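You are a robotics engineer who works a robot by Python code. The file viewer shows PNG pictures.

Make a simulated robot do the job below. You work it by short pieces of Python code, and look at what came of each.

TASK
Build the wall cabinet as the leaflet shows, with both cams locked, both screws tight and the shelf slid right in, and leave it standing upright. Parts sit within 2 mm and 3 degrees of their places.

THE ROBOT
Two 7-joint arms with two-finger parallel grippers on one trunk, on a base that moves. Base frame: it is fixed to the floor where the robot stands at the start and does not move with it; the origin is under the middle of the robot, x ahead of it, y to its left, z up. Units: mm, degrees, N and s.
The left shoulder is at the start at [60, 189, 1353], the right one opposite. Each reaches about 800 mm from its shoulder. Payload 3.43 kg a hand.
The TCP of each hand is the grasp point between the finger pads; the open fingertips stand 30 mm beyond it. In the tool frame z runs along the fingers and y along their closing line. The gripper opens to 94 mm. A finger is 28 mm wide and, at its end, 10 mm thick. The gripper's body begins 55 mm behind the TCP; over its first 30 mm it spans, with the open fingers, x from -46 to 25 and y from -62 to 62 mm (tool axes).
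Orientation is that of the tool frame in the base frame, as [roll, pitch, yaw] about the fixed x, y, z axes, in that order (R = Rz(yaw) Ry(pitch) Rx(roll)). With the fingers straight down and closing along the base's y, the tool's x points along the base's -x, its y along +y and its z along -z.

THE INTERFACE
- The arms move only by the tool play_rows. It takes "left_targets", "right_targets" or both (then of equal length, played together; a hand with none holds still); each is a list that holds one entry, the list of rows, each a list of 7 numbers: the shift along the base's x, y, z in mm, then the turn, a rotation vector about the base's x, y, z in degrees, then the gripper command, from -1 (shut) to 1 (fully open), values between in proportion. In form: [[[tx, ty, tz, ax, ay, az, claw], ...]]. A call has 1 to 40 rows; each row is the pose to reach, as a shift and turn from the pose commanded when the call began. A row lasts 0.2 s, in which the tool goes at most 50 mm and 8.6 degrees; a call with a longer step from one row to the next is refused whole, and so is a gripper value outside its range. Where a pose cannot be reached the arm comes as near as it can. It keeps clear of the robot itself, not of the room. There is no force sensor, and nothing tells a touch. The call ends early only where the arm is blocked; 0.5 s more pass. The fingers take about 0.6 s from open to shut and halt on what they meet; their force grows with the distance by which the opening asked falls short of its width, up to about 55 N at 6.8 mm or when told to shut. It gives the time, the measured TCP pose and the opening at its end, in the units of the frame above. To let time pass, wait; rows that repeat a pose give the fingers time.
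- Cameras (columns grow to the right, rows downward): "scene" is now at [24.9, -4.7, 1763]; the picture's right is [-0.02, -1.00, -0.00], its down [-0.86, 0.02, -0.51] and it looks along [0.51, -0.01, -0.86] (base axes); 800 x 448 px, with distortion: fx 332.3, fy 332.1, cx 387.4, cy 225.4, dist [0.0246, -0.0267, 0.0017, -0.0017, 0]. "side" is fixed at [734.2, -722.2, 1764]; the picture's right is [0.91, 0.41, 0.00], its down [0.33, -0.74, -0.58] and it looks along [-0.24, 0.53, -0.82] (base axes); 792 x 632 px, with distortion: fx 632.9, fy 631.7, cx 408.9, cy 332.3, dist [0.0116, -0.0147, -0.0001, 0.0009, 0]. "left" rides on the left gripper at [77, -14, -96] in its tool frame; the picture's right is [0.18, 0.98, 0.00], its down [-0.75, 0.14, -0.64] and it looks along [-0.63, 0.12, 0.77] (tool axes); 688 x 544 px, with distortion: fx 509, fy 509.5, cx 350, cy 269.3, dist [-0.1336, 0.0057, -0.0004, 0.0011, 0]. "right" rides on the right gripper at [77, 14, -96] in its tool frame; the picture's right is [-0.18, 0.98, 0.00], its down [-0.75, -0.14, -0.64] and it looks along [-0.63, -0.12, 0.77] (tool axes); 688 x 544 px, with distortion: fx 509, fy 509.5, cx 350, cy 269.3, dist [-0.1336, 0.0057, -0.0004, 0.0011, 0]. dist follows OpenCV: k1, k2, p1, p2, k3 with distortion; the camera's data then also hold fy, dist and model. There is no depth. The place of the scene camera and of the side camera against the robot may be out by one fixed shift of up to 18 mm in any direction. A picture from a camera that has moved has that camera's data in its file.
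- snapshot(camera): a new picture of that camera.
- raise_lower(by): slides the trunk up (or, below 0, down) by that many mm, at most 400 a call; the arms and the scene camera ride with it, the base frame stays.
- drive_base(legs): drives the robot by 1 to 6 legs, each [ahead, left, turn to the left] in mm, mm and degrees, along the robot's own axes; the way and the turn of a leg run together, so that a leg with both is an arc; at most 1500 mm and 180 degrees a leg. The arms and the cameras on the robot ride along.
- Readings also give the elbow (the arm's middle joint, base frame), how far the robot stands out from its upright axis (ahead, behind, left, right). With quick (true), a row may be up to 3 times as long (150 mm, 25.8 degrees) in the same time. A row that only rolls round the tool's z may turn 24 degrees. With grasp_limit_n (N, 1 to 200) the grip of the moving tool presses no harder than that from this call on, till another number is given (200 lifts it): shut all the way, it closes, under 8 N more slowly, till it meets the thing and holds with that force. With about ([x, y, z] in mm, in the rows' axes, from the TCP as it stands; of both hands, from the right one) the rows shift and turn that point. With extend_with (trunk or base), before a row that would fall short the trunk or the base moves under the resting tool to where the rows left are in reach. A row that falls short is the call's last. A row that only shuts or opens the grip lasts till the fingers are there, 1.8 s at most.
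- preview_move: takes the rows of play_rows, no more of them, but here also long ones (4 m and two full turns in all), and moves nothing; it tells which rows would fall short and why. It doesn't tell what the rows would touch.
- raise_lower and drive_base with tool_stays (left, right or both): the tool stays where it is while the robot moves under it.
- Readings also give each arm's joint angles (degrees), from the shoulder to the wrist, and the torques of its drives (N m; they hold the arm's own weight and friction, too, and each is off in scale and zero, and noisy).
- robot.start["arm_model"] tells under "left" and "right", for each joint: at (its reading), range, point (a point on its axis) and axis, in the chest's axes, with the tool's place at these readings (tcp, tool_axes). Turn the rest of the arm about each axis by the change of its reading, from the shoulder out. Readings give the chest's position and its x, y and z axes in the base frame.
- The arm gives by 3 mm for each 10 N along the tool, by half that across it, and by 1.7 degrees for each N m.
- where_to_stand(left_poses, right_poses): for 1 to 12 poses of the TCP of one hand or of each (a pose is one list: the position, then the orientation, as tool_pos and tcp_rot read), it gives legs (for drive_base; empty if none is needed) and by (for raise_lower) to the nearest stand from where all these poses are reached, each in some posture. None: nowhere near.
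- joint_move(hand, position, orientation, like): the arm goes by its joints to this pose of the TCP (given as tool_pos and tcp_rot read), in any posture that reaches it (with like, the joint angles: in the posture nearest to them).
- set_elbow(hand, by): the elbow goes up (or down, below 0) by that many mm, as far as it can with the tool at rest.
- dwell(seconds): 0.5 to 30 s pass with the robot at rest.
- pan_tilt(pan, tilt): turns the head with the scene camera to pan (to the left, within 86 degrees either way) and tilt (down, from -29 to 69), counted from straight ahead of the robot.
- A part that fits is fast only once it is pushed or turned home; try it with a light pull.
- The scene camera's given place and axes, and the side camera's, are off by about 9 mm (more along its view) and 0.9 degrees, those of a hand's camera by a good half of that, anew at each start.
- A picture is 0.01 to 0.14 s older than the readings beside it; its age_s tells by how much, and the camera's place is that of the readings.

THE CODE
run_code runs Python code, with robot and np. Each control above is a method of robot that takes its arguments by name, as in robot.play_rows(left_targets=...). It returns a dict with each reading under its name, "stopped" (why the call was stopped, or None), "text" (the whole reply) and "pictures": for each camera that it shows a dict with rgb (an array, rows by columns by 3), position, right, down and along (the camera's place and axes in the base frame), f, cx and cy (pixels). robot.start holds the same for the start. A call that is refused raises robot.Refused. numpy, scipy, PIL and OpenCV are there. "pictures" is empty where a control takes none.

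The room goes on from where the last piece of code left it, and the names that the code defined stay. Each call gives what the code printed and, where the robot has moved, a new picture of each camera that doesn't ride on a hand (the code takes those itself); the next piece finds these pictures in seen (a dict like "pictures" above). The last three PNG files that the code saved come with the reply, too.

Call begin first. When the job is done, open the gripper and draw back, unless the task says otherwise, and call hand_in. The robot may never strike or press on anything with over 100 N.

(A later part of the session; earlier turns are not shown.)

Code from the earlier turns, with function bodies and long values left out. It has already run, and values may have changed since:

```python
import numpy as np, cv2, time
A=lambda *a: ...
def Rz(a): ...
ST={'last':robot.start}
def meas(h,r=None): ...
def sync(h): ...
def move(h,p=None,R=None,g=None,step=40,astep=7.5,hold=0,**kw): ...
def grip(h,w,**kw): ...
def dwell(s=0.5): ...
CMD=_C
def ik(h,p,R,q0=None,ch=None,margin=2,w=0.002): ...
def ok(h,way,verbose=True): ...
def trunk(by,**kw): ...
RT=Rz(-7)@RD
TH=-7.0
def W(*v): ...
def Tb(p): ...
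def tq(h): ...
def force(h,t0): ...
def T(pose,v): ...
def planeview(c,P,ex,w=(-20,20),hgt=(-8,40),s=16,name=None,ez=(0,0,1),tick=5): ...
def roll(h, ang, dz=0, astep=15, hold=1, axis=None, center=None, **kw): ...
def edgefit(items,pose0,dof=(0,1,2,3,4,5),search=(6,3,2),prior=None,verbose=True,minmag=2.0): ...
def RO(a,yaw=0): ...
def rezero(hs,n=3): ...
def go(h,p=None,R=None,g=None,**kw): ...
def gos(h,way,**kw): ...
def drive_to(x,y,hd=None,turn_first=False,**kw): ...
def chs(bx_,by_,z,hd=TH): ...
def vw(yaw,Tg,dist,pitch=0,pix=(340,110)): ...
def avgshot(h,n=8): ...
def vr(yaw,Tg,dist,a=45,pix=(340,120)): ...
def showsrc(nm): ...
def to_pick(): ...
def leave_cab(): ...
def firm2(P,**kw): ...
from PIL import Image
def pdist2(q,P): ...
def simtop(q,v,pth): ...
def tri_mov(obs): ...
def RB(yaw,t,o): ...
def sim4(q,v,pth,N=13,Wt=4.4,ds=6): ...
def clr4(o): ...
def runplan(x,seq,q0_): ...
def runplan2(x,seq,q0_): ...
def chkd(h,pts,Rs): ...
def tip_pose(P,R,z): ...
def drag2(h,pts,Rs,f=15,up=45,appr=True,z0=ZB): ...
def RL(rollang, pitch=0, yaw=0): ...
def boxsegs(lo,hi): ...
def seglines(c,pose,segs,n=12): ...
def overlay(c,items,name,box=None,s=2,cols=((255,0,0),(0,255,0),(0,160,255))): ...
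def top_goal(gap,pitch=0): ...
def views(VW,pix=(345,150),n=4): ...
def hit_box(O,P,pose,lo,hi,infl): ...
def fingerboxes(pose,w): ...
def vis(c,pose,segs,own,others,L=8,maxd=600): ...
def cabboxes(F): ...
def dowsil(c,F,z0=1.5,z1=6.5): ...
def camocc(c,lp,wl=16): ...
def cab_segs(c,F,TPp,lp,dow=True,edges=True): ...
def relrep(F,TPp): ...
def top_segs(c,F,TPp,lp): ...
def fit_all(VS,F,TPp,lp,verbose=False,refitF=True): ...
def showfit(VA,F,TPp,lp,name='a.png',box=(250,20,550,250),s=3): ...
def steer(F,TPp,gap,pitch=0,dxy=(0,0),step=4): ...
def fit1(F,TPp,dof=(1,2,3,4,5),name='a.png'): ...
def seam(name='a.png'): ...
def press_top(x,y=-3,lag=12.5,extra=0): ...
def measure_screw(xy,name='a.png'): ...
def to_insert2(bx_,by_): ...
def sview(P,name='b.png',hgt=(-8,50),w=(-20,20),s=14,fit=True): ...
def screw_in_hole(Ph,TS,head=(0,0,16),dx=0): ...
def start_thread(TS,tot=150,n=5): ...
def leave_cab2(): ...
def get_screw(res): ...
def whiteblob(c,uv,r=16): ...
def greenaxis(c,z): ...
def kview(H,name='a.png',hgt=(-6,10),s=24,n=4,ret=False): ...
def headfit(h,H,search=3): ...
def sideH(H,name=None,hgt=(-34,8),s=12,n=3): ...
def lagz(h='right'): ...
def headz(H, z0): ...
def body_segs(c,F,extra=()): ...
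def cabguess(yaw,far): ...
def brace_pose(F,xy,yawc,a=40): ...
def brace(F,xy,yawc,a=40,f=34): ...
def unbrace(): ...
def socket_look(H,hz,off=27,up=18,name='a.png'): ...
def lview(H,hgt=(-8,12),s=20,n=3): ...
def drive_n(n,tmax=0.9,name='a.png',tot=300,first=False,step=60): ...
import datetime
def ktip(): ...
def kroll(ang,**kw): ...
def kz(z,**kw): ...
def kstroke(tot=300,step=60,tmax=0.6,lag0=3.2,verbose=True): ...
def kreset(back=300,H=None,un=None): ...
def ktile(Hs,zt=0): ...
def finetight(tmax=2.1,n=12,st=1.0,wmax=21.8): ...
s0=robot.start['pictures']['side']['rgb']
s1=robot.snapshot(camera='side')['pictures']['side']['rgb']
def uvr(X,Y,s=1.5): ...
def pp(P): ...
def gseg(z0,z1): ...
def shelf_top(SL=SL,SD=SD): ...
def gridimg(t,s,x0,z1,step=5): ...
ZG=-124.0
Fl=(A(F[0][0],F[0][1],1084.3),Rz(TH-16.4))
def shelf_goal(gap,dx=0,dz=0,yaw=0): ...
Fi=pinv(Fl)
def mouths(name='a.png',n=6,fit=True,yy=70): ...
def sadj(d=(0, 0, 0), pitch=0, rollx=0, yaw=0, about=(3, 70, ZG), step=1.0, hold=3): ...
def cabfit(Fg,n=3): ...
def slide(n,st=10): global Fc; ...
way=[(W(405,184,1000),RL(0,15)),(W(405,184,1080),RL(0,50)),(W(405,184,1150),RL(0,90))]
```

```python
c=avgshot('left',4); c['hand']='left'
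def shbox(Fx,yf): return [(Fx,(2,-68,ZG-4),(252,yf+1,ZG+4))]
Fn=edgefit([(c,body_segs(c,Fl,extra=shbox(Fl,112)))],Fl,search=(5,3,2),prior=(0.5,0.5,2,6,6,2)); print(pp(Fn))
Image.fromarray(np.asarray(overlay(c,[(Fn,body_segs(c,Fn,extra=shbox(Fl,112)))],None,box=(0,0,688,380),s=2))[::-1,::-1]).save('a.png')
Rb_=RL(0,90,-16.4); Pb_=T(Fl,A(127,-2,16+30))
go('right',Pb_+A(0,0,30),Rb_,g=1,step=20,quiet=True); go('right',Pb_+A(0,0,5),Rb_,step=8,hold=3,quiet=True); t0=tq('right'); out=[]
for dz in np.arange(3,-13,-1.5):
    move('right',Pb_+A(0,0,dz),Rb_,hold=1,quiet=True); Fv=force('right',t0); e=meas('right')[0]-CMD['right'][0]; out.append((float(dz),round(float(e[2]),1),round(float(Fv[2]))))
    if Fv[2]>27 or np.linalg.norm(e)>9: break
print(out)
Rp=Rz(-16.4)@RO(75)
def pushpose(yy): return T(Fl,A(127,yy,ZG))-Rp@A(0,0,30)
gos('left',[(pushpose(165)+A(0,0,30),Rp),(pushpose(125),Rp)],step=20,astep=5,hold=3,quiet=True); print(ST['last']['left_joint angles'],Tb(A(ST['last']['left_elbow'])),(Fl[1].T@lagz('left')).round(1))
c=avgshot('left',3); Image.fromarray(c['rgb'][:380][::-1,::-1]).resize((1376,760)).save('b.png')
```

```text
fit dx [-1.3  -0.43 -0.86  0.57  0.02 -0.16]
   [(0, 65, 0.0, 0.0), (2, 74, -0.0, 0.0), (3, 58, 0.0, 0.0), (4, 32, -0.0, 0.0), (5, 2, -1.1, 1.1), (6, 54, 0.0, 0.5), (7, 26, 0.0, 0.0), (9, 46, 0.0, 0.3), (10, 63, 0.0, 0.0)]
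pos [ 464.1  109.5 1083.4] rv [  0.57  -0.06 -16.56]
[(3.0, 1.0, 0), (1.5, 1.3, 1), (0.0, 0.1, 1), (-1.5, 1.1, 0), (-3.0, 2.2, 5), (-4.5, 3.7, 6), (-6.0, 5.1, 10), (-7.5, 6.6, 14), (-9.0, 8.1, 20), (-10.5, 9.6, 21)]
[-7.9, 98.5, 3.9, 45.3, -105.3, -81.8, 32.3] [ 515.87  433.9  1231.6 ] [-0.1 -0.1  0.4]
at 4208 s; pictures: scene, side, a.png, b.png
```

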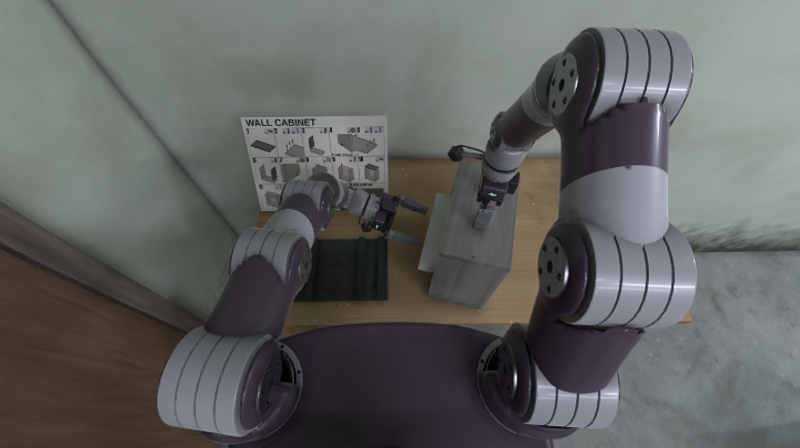

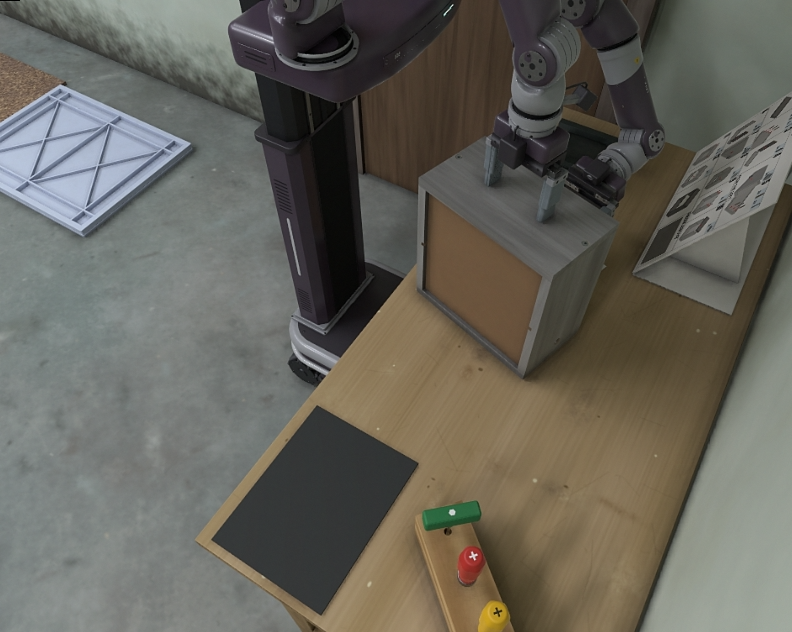

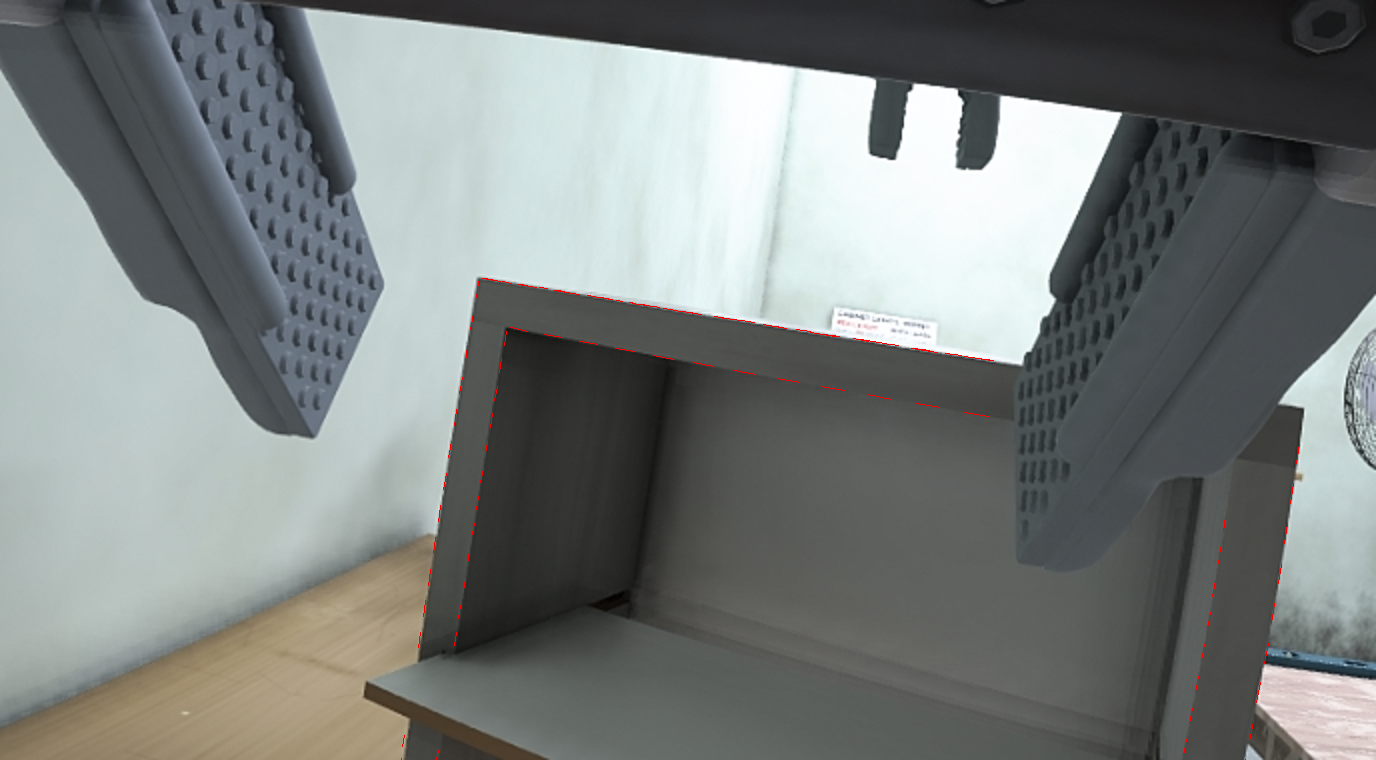

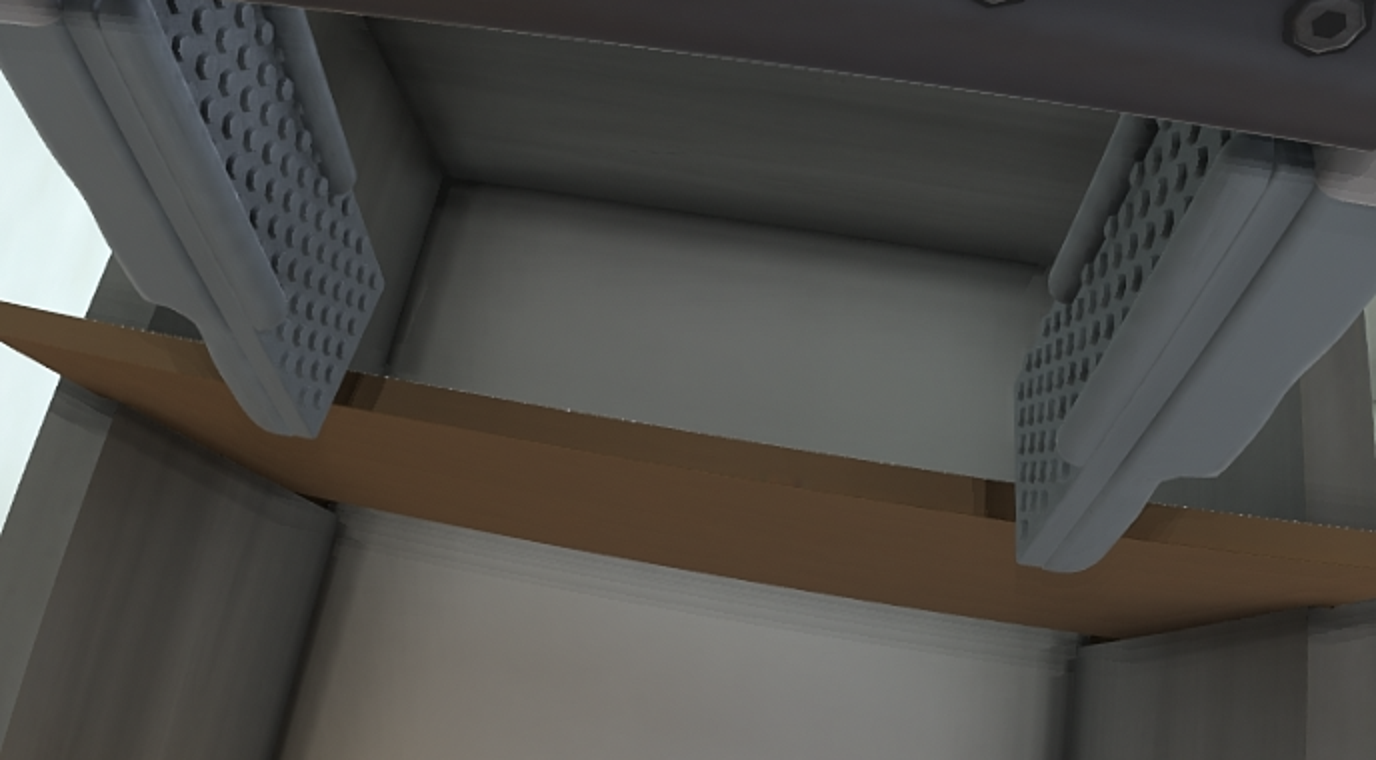

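```python
t0=tq('left'); tiles=[]
for yy in [116,110,104,98,92,86,80,76,74,72.5,71,69.5,68,66.5,65,63.5,62]:
    move('left',pushpose(yy),Rp,step=2,hold=1,quiet=True); e=Fl[1].T@lagz('left'); Fv=Fl[1].T@force('left',t0)
    print(yy,'tip %.1f'%(yy+e[1]),e.round(1),Fv.round(0),'R',(Fl[1].T@lagz('right')).round(1))
    if e[1]>5 or Fv[1]>17: break
c=avgshot('left',3); Image.fromarray(c['rgb'][:380][::-1,::-1]).resize((1376,760)).save('b.png')
```

```text
116 tip 115.6 [ 1.4 -0.4  0.6] [ 0.  1. -0.] R [ 0.7 -0.3  9.4]
110 tip 108.7 [ 1.5 -1.3 -0.3] [ 1.  2. -0.] R [ 0.7 -0.3  9.4]
104 tip 104.6 [ 0.4  0.6 -0.2] [0. 1. 0.] R [ 0.7 -0.3  9.4]
98 tip 96.8 [ 0.8 -1.2  0.6] [1. 2. 0.] R [ 0.7 -0.3  9.4]
92 tip 91.4 [ 0.3 -0.6 -0.2] [-1.  1.  1.] R [ 0.7 -0.3  9.4]
86 tip 85.4 [ 0.8 -0.6  0.8] [ 1.  1. -0.] R [ 0.7 -0.3  9.4]
80 tip 79.9 [ 1.5 -0.1 -0.2] [0. 0. 1.] R [ 0.7 -0.3  9.4]
76 tip 75.3 [ 0.6 -0.7  0.1] [ 1.  1. -0.] R [ 0.7 -0.3  9.4]
74 tip 73.5 [ 0.7 -0.5  0.4] [0. 1. 1.] R [ 0.7 -0.3  9.4]
72.5 tip 72.0 [ 0.1 -0.5  0.6] [-0.  1.  1.] R [ 0.7 -0.3  9.4]
71 tip 70.5 [ 1.  -0.5  0.1] [-0.  1.  0.] R [ 0.7 -0.3  9.4]
69.5 tip 69.0 [ 0.6 -0.5 -0. ] [-1.  1.  2.] R [ 0.7 -0.3  9.4]
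68 tip 68.7 [-0.   0.7 -0.2] [ 0.  4. -3.] R [ 0.7 -0.3  9.4]
66.5 tip 68.5 [ 0.3  2.  -0.1] [ 0.  9. -1.] R [ 0.7 -0.3  9.5]
65 tip 68.4 [ 0.3  3.4 -0.2] [-1. 12. -1.] R [ 0.7 -0.3  9.4]
63.5 tip 68.4 [ 0.3  4.9 -0.2] [-2. 15. -1.] R [ 0.7 -0.3  9.4]
62 tip 68.3 [ 0.4  6.3 -0.1] [-2. 21. -1.] R [ 0.7 -0.2  9.5]
at 4221 s; pictures: scene, side, b.png
```

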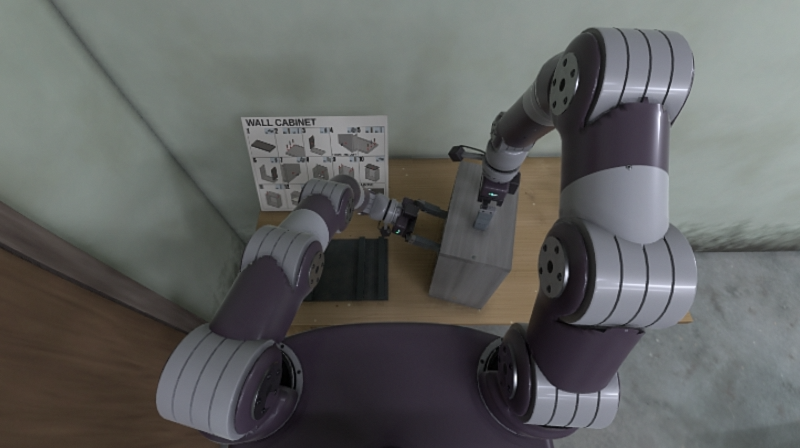

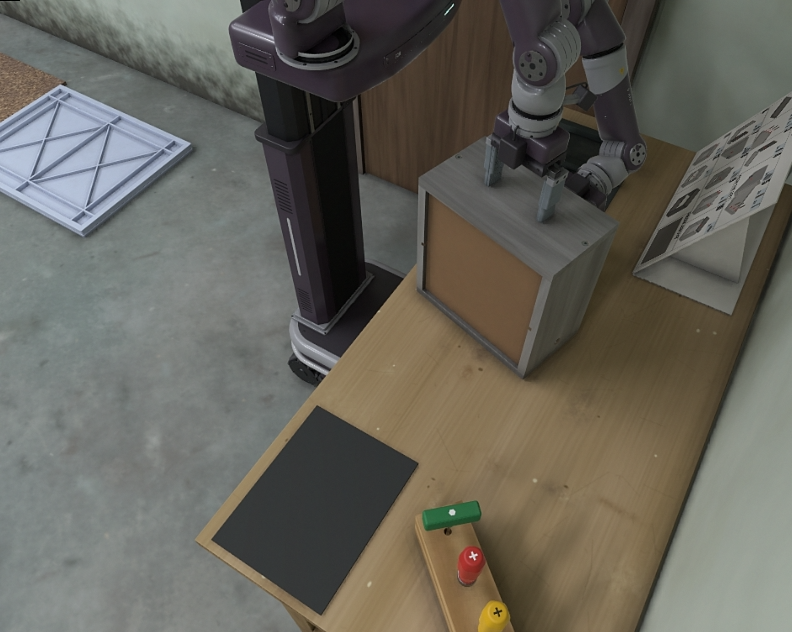

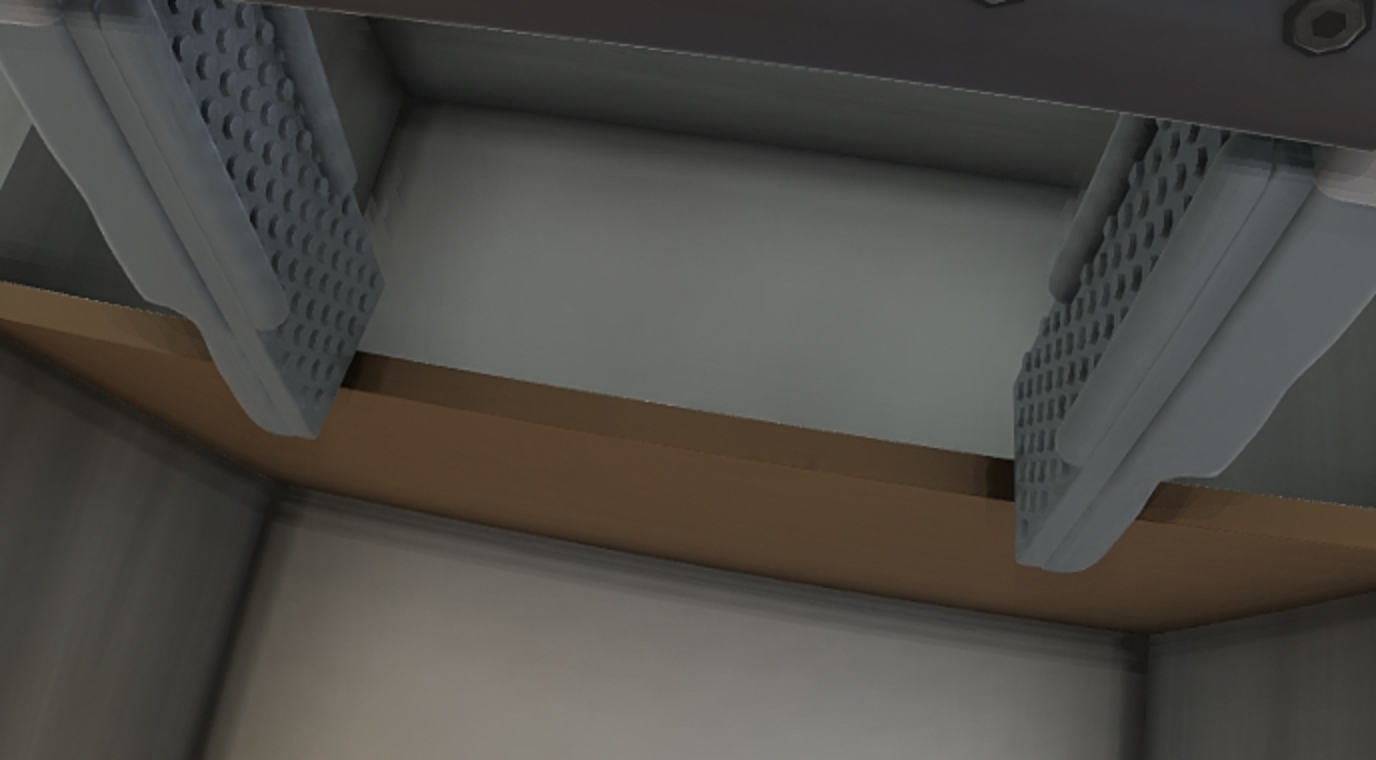

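```python
move('left',pushpose(70),Rp,step=2,quiet=True); move('left',pushpose(85),Rp,step=4,quiet=True); go('left',pushpose(150),Rp,step=20,quiet=True)
move('right',Pb_+A(0,0,0),Rb_,step=2.5,quiet=True); move('right',Pb_+A(0,0,10),Rb_,step=4,quiet=True); go('right',Pb_+A(0,0,70),Rb_,step=20,quiet=True)
Tg=T(Fl,A(127,70,ZG)); pv,Rv=vw(-8,Tg,380,pitch=-4,pix=(344,150)); print((T(Fi,pv)-A(0,0,ZG)).round(0),Tb(pv))
gos('left',[(pushpose(200)+A(0,0,50),Rz(-12)@RO(62)),(pv,Rv)],step=25,hold=4,quiet=True)
c=avgshot('left',6); c['hand']='left'; cI=c
Image.fromarray(np.clip(c['rgb'][:380][::-1,::-1]*1.25,0,255).astype(np.uint8)).resize((1376,760),Image.BICUBIC).save('a.png')
```

```text
[ 78. 316.  81.] [ 629.62  390.59 1041.36]
at 4231 s; pictures: scene, side, a.png
```

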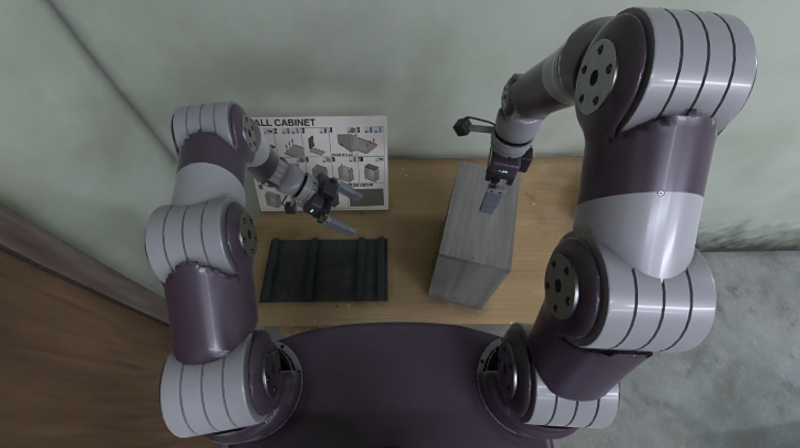

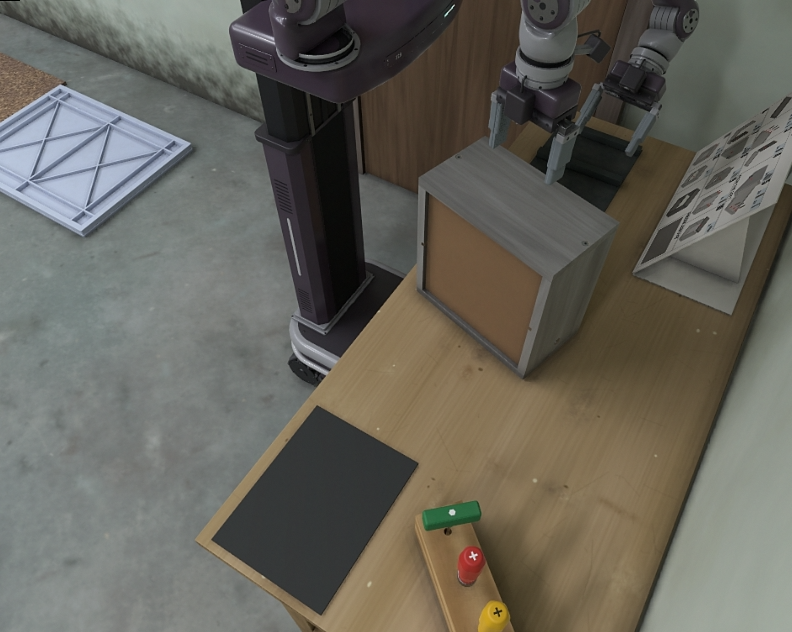

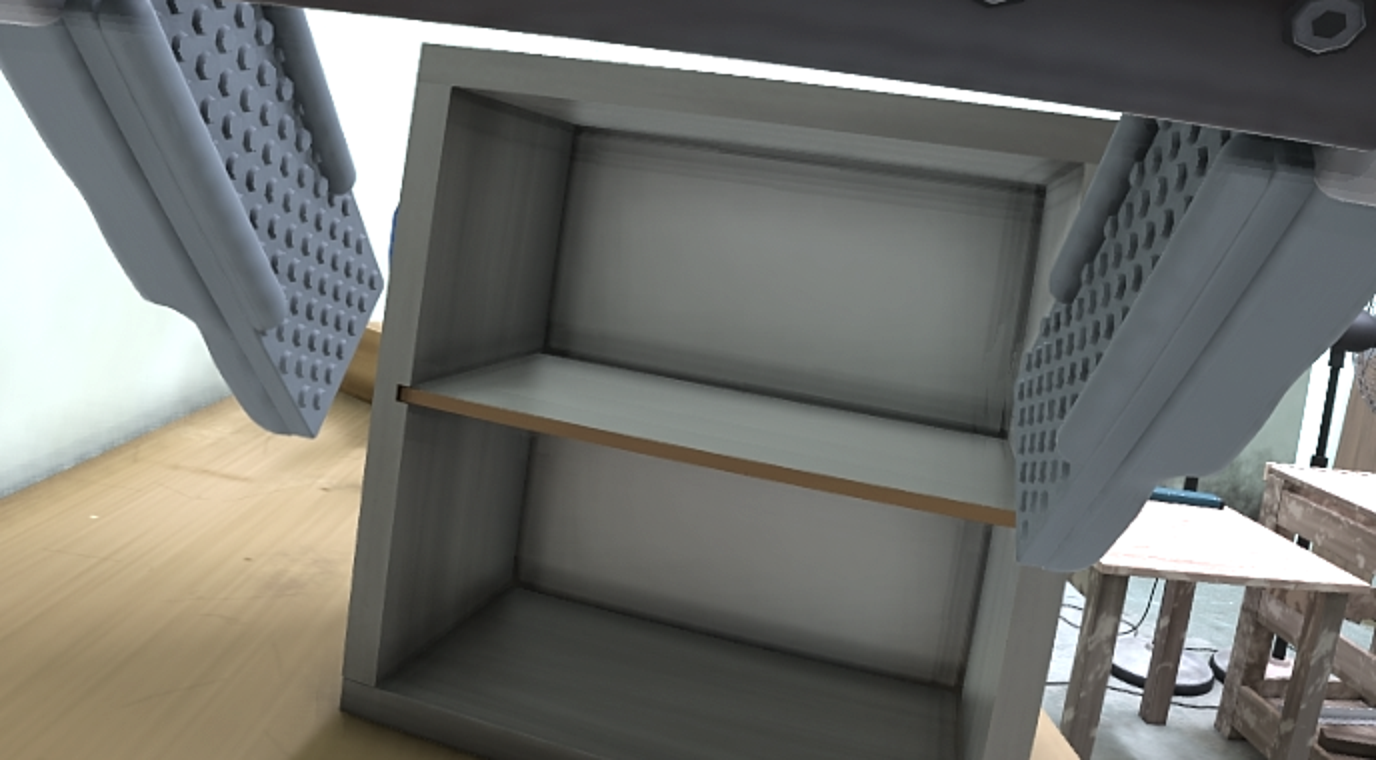

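```python
def shelfcheck(c,name):
    sb=shbox(Fl,69)
    Fn=edgefit([(c,body_segs(c,Fl,extra=sb))],Fl,search=(5,3,2),prior=(0.7,0.7,2,6,6,3),verbose=False); print(pp(Fn))
    ex=-Fn[1][:,0]; ez=Fn[1][:,2]
    t1=planeview(c,T(Fn,A(251.8,70,ZG+3.5)),ex,(-14,14),(-12,10),20,None,ez=ez); t2=planeview(c,T(Fn,A(2.2,70,ZG+3.5)),ex,(-14,14),(-12,10),20,None,ez=ez)
    # plan views in the plane of the shelf's top face, at the rear corners
    t3=planeview(c,T(Fn,A(236,-68.3,ZG+2.5)),ex,(-14,14),(-12,10),20,None,ez=-Fn[1][:,1]); t4=planeview(c,T(Fn,A(18,-68.3,ZG+2.5)),ex,(-14,14),(-12,10),20,None,ez=-Fn[1][:,1])
    Image.fromarray(np.vstack([np.hstack([gridimg(t_,20,-14,10) for t_ in (t1,t2)]),np.hstack([gridimg(t_,20,-14,10) for t_ in (t3,t4)])])).save(name); return Fn
pv,Rv=vw(-8,Tg,300,pitch=2,pix=(350,95)); print((T(Fi,pv)-A(0,0,ZG)).round(0)); go('left',pv,Rv,step=25,hold=4,quiet=True)
c=avgshot('left',8); c['hand']='left'; Fn=shelfcheck(c,'b.png')
Image.fromarray(np.clip(c['rgb'][:380][::-1,::-1]*1.25,0,255).astype(np.uint8)).resize((1376,760),Image.BICUBIC).save('a.png')
```

```text
[ 99. 221. 109.]
pos [ 464.8  109.8 1084.4] rv [ -0.35   0.1  -16.4 ]
at 4233 s; pictures: scene, side, b.png, a.png
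```

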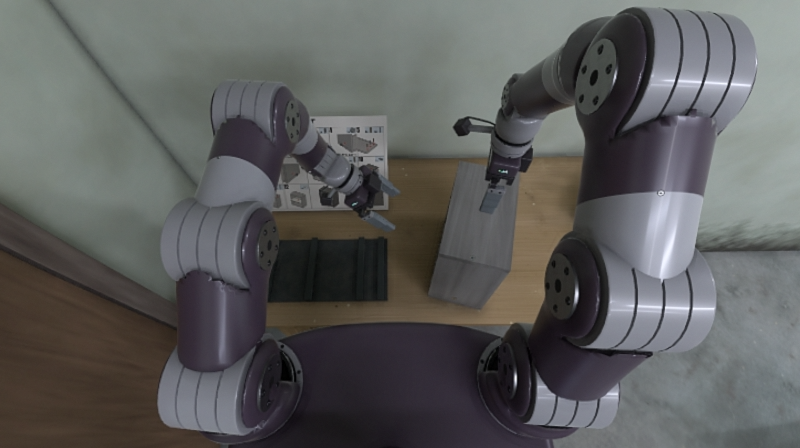

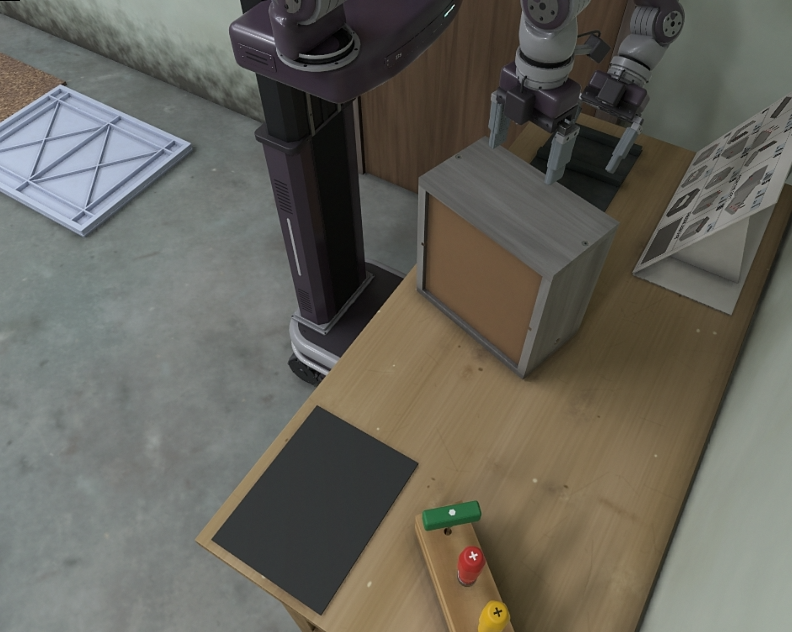

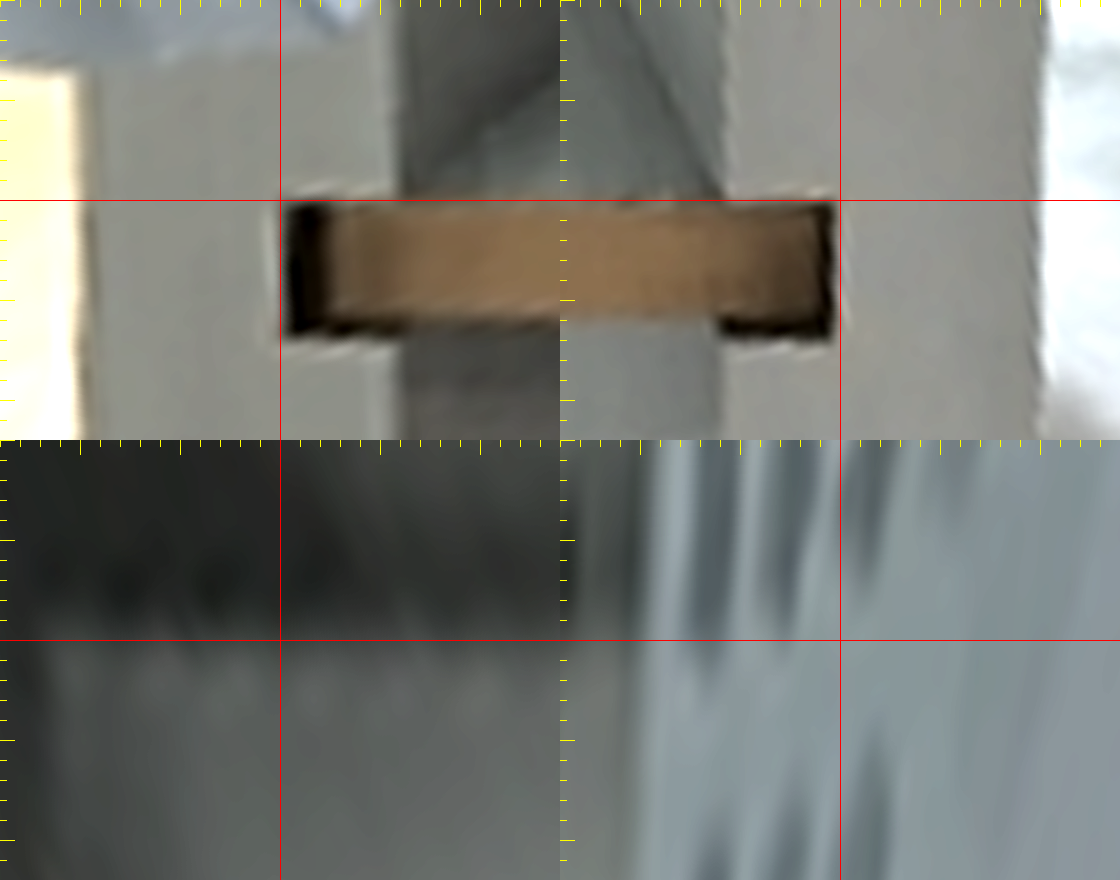

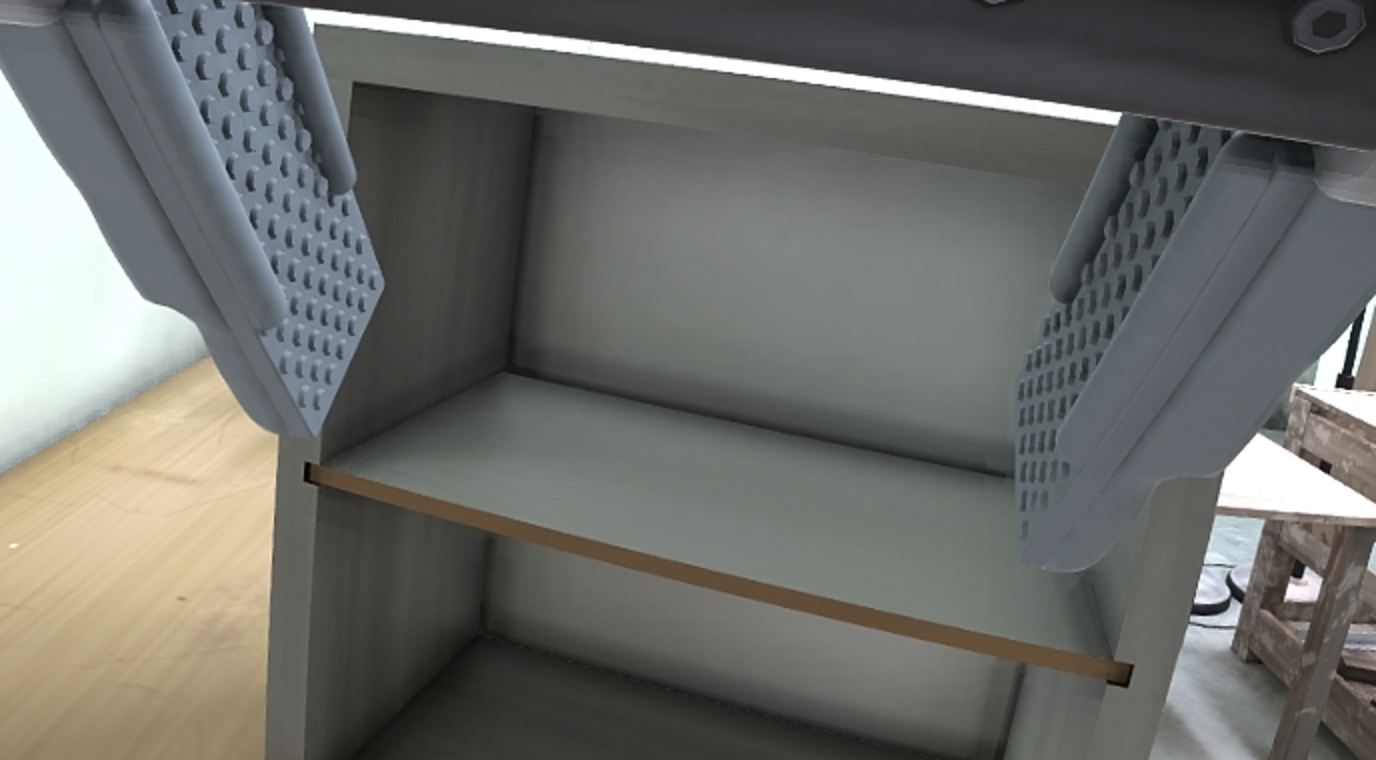

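```python
go('left',W(570,420,1160),quiet=True)
go('right',W(570,100,1200),RL(0,90),quiet=True); roll('right',-90,astep=20,hold=1,quiet=True); print(ST['last']['right_joint angles'])
drive_to(-110,300)
Tg=T(Fl,A(-8,0,-215)); pv,Rv=vr(-90-14,Tg,240,a=15,pix=(340,120)); print(Tb(pv),Tb(Rv[:,2]),Tb(Rv[:,0]),ok('right',[(A(pv[0],pv[1],1100)+W(-30,0,0),Rv),(pv,Rv)]), Tb(CMD['right'][0]))
```

```text
[0.1, 13.0, 21.2, 105.2, 0.1, 40.8, -0.3]
base [-75.0, 306.5, -7.0] chest [-70.9, 307.1, 1322.6] None []
base(table) (array([-111.69,  295.09]), -7.0) L [ 308.48  426.88 1160.3 ] R [ 307.44  107.07 1200.4 ]
[395.62 128.81 988.89] [ 0.25 -0.06 -0.97] [-0.94  0.23 -0.26] True [ 307.44  107.07 1200.4 ]
at 4241 s; pictures: scene, side
```

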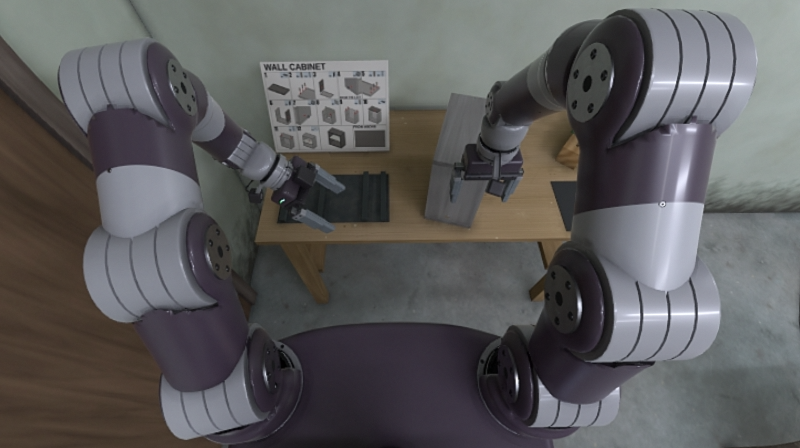

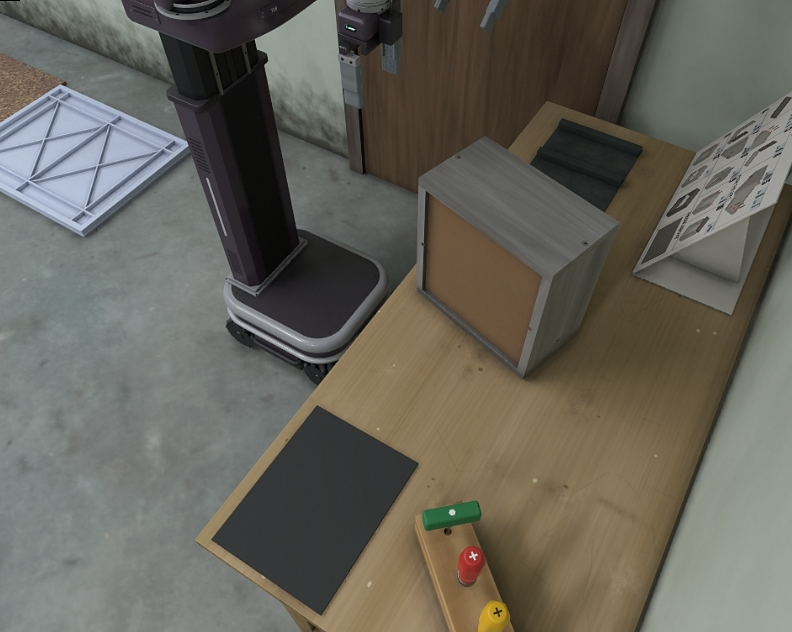

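```python
pv,Rv=vr(-90-5,Tg,280,a=25,pix=(340,130)); print(Tb(pv))
assert Tb(pv)[0]<365
gos('right',[(A(pv[0],pv[1],1100)+W(-25,0,0),Rv),(pv,Rv)],step=25,hold=4,quiet=True); print(ST['last']['right_joint angles'])
c=avgshot('right',8)
Image.fromarray(c['rgb'][:380][::-1,::-1]).resize((1376,760),Image.BICUBIC).save('a.png')
Image.fromarray(planeview(c,Tg,-Fl[1][:,1],(-25,25),(-45,20),12,None)).save('b.png')
```

```text
[341.54 127.9  998.59]
[-5.5, 3.2, 95.4, 56.7, -90.0, 4.4, 99.4]
at 4244 s; pictures: scene, side, a.png, b.png
```

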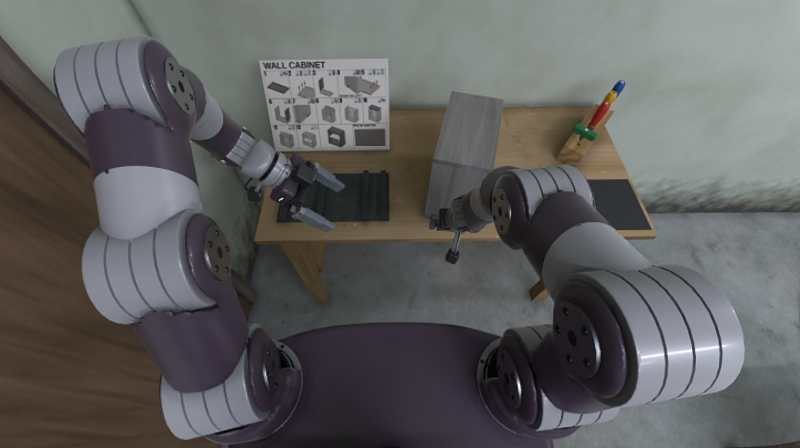

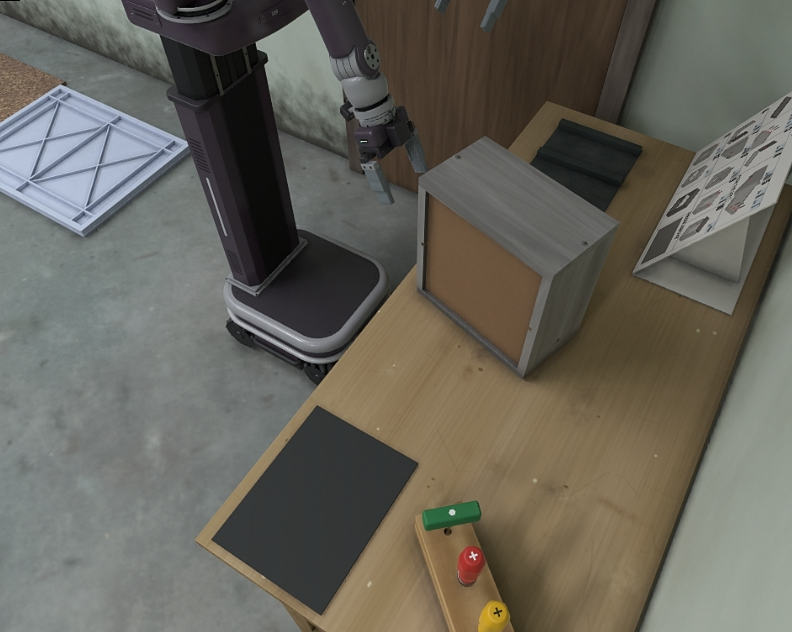

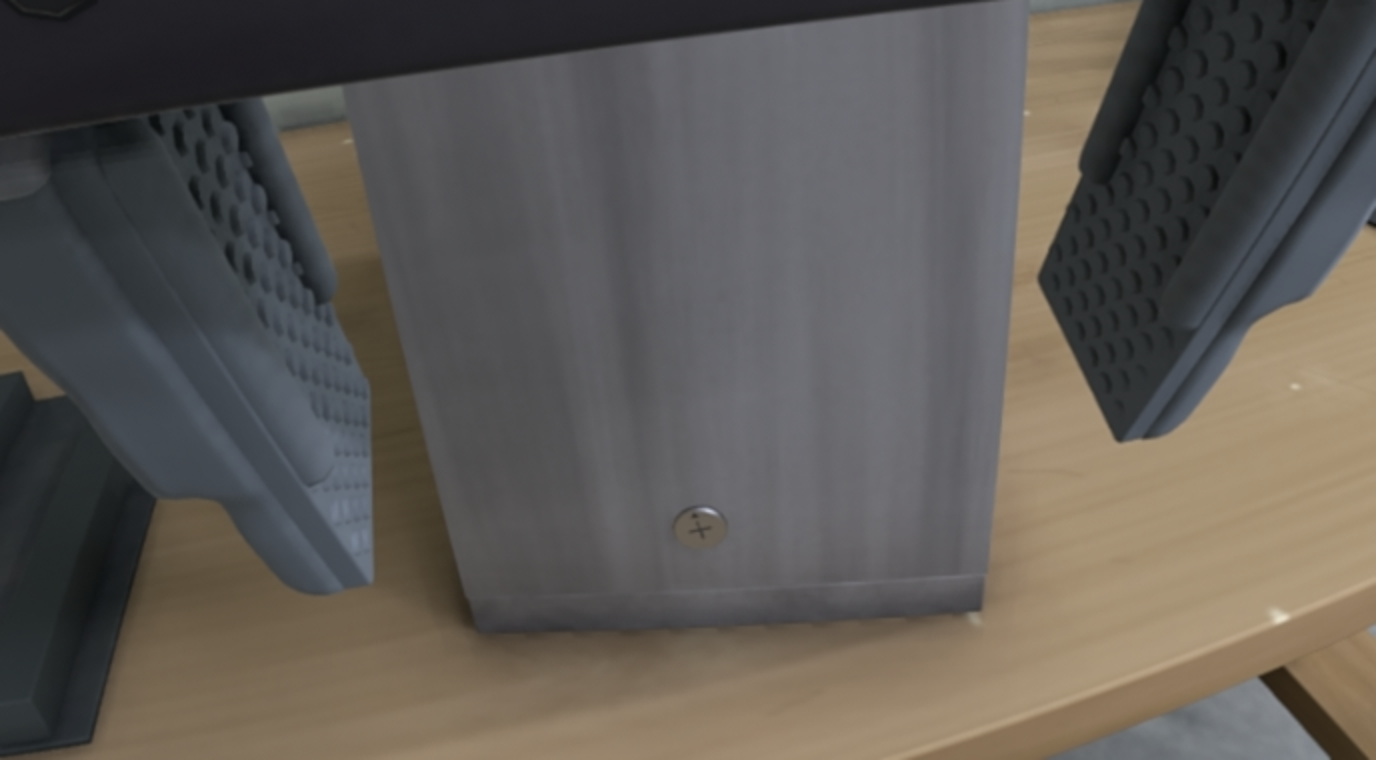

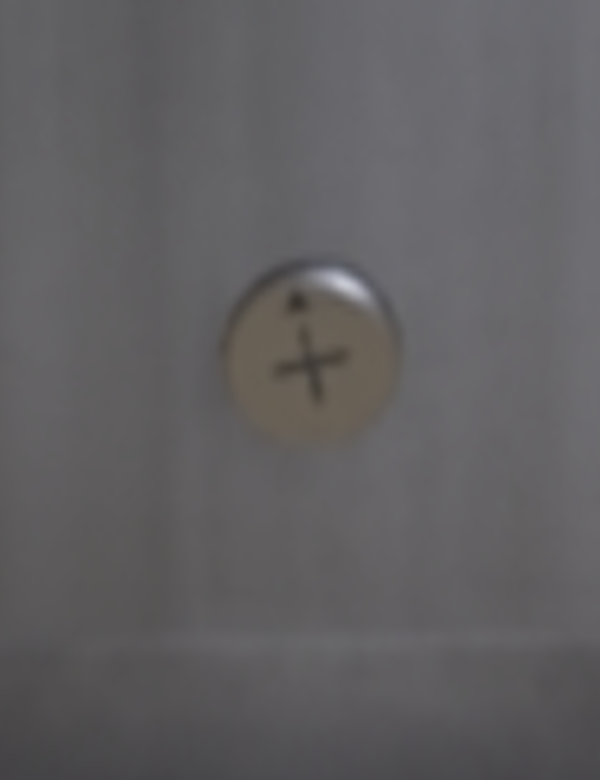

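```python
gos('right',[(A(pv[0],pv[1],1100)+W(-25,0,0),Rv),(W(307,107,1180),RL(0,90)@Rz(-90))],step=25,hold=2,quiet=True)
print(ST['last']['right_joint angles'],ST['last']['right_grip_width'],ST['last']['left_grip_width'],Tb(meas('right')[0]),Tb(meas('left')[0]))
dwell(2)
s1=robot.snapshot(camera='side')['pictures']['side']['rgb']
Image.fromarray((0.5*s0+0.5*s1).astype(np.uint8)).resize((1188,948)).save('a.png'); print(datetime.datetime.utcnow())
```

```text
PREVIEW right hand would fall short: row 3 (row 3: the arm can't take that pose from this posture; short by 17.0 mm and 5.0 degrees; another posture of the arm reaches the last pose; with extend_with the robot looks for a place from which the rows are in reach)
Traceback (most recent call last):
  File "code496", line 1, in <module>
    gos('right',[(A(pv[0],pv[1],1100)+W(-25,0,0),Rv),(W(307,107,1180),RL(0,90)@Rz(-90))],step=25,hold=2,quiet=True)
    ~~~^^^^^^^^^^^^^^^^^^^^^^^^^^^^^^^^^^^^^^^^^^^^^^^^^^^^^^^^^^^^^^^^^^^^^^^^^^^^^^^^^^^^^^^^^^^^^^^^^^^^^^^^^^^^
  File "code109", line 11, in gos
    if not ok(h,way): raise Stop('preview')
                      ^^^^^^^^^^^^^^^^^^^^^
Stop: preview
at 4244 s; pictures: scene, side
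```

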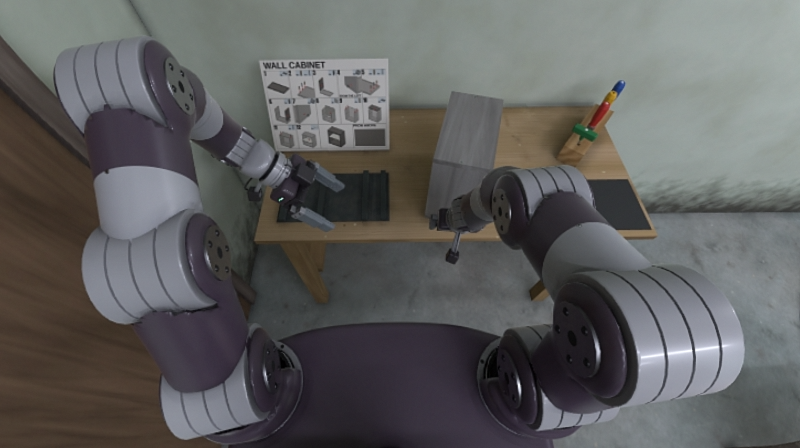

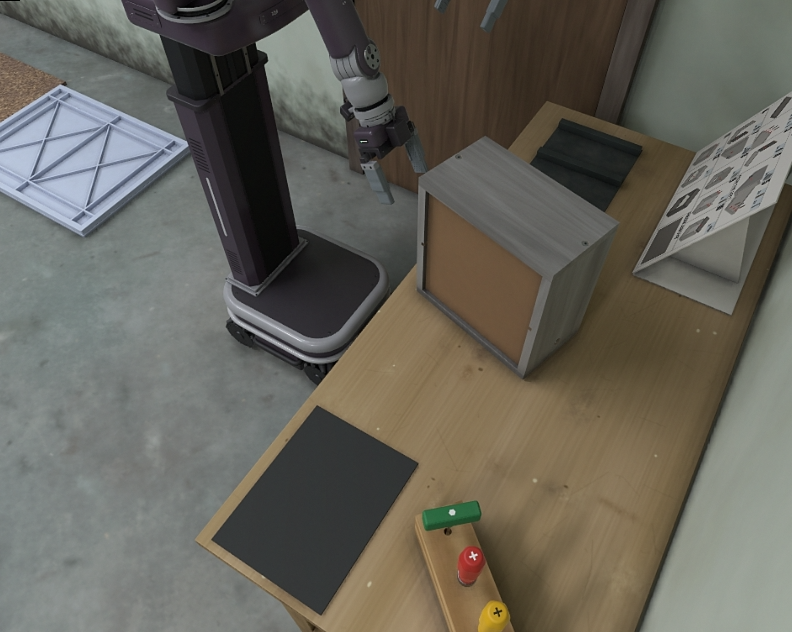

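```python
drive_to(-185,295); trunk(85); dwell(2); sync('left'); sync('right')
print(ST['last']['right_grip_width'],ST['last']['left_grip_width'],Tb(meas('right')[0]),Tb(meas('left')[0]))
s1=robot.snapshot(camera='side')['pictures']['side']['rgb']
Image.fromarray((0.5*s0+0.5*s1).astype(np.uint8)).resize((1188,948)).save('a.png')
```

```text
base [-143.6, 319.8, -7.2] chest [-144.1, 315.8, 1316.0] None []
base(table) (array([-181.3 ,  299.94]), -7.2) L [ 235.64  427.61 1160.5 ] R [268.88 128.22 999.4 ]
chest [-143.6, 317.0, 1400.4] None []
94.2 94.1 [ 267.95  129.22 1083.9 ] [ 235.29  428.06 1246.  ]
at 4251 s; pictures: scene, side, a.png
```

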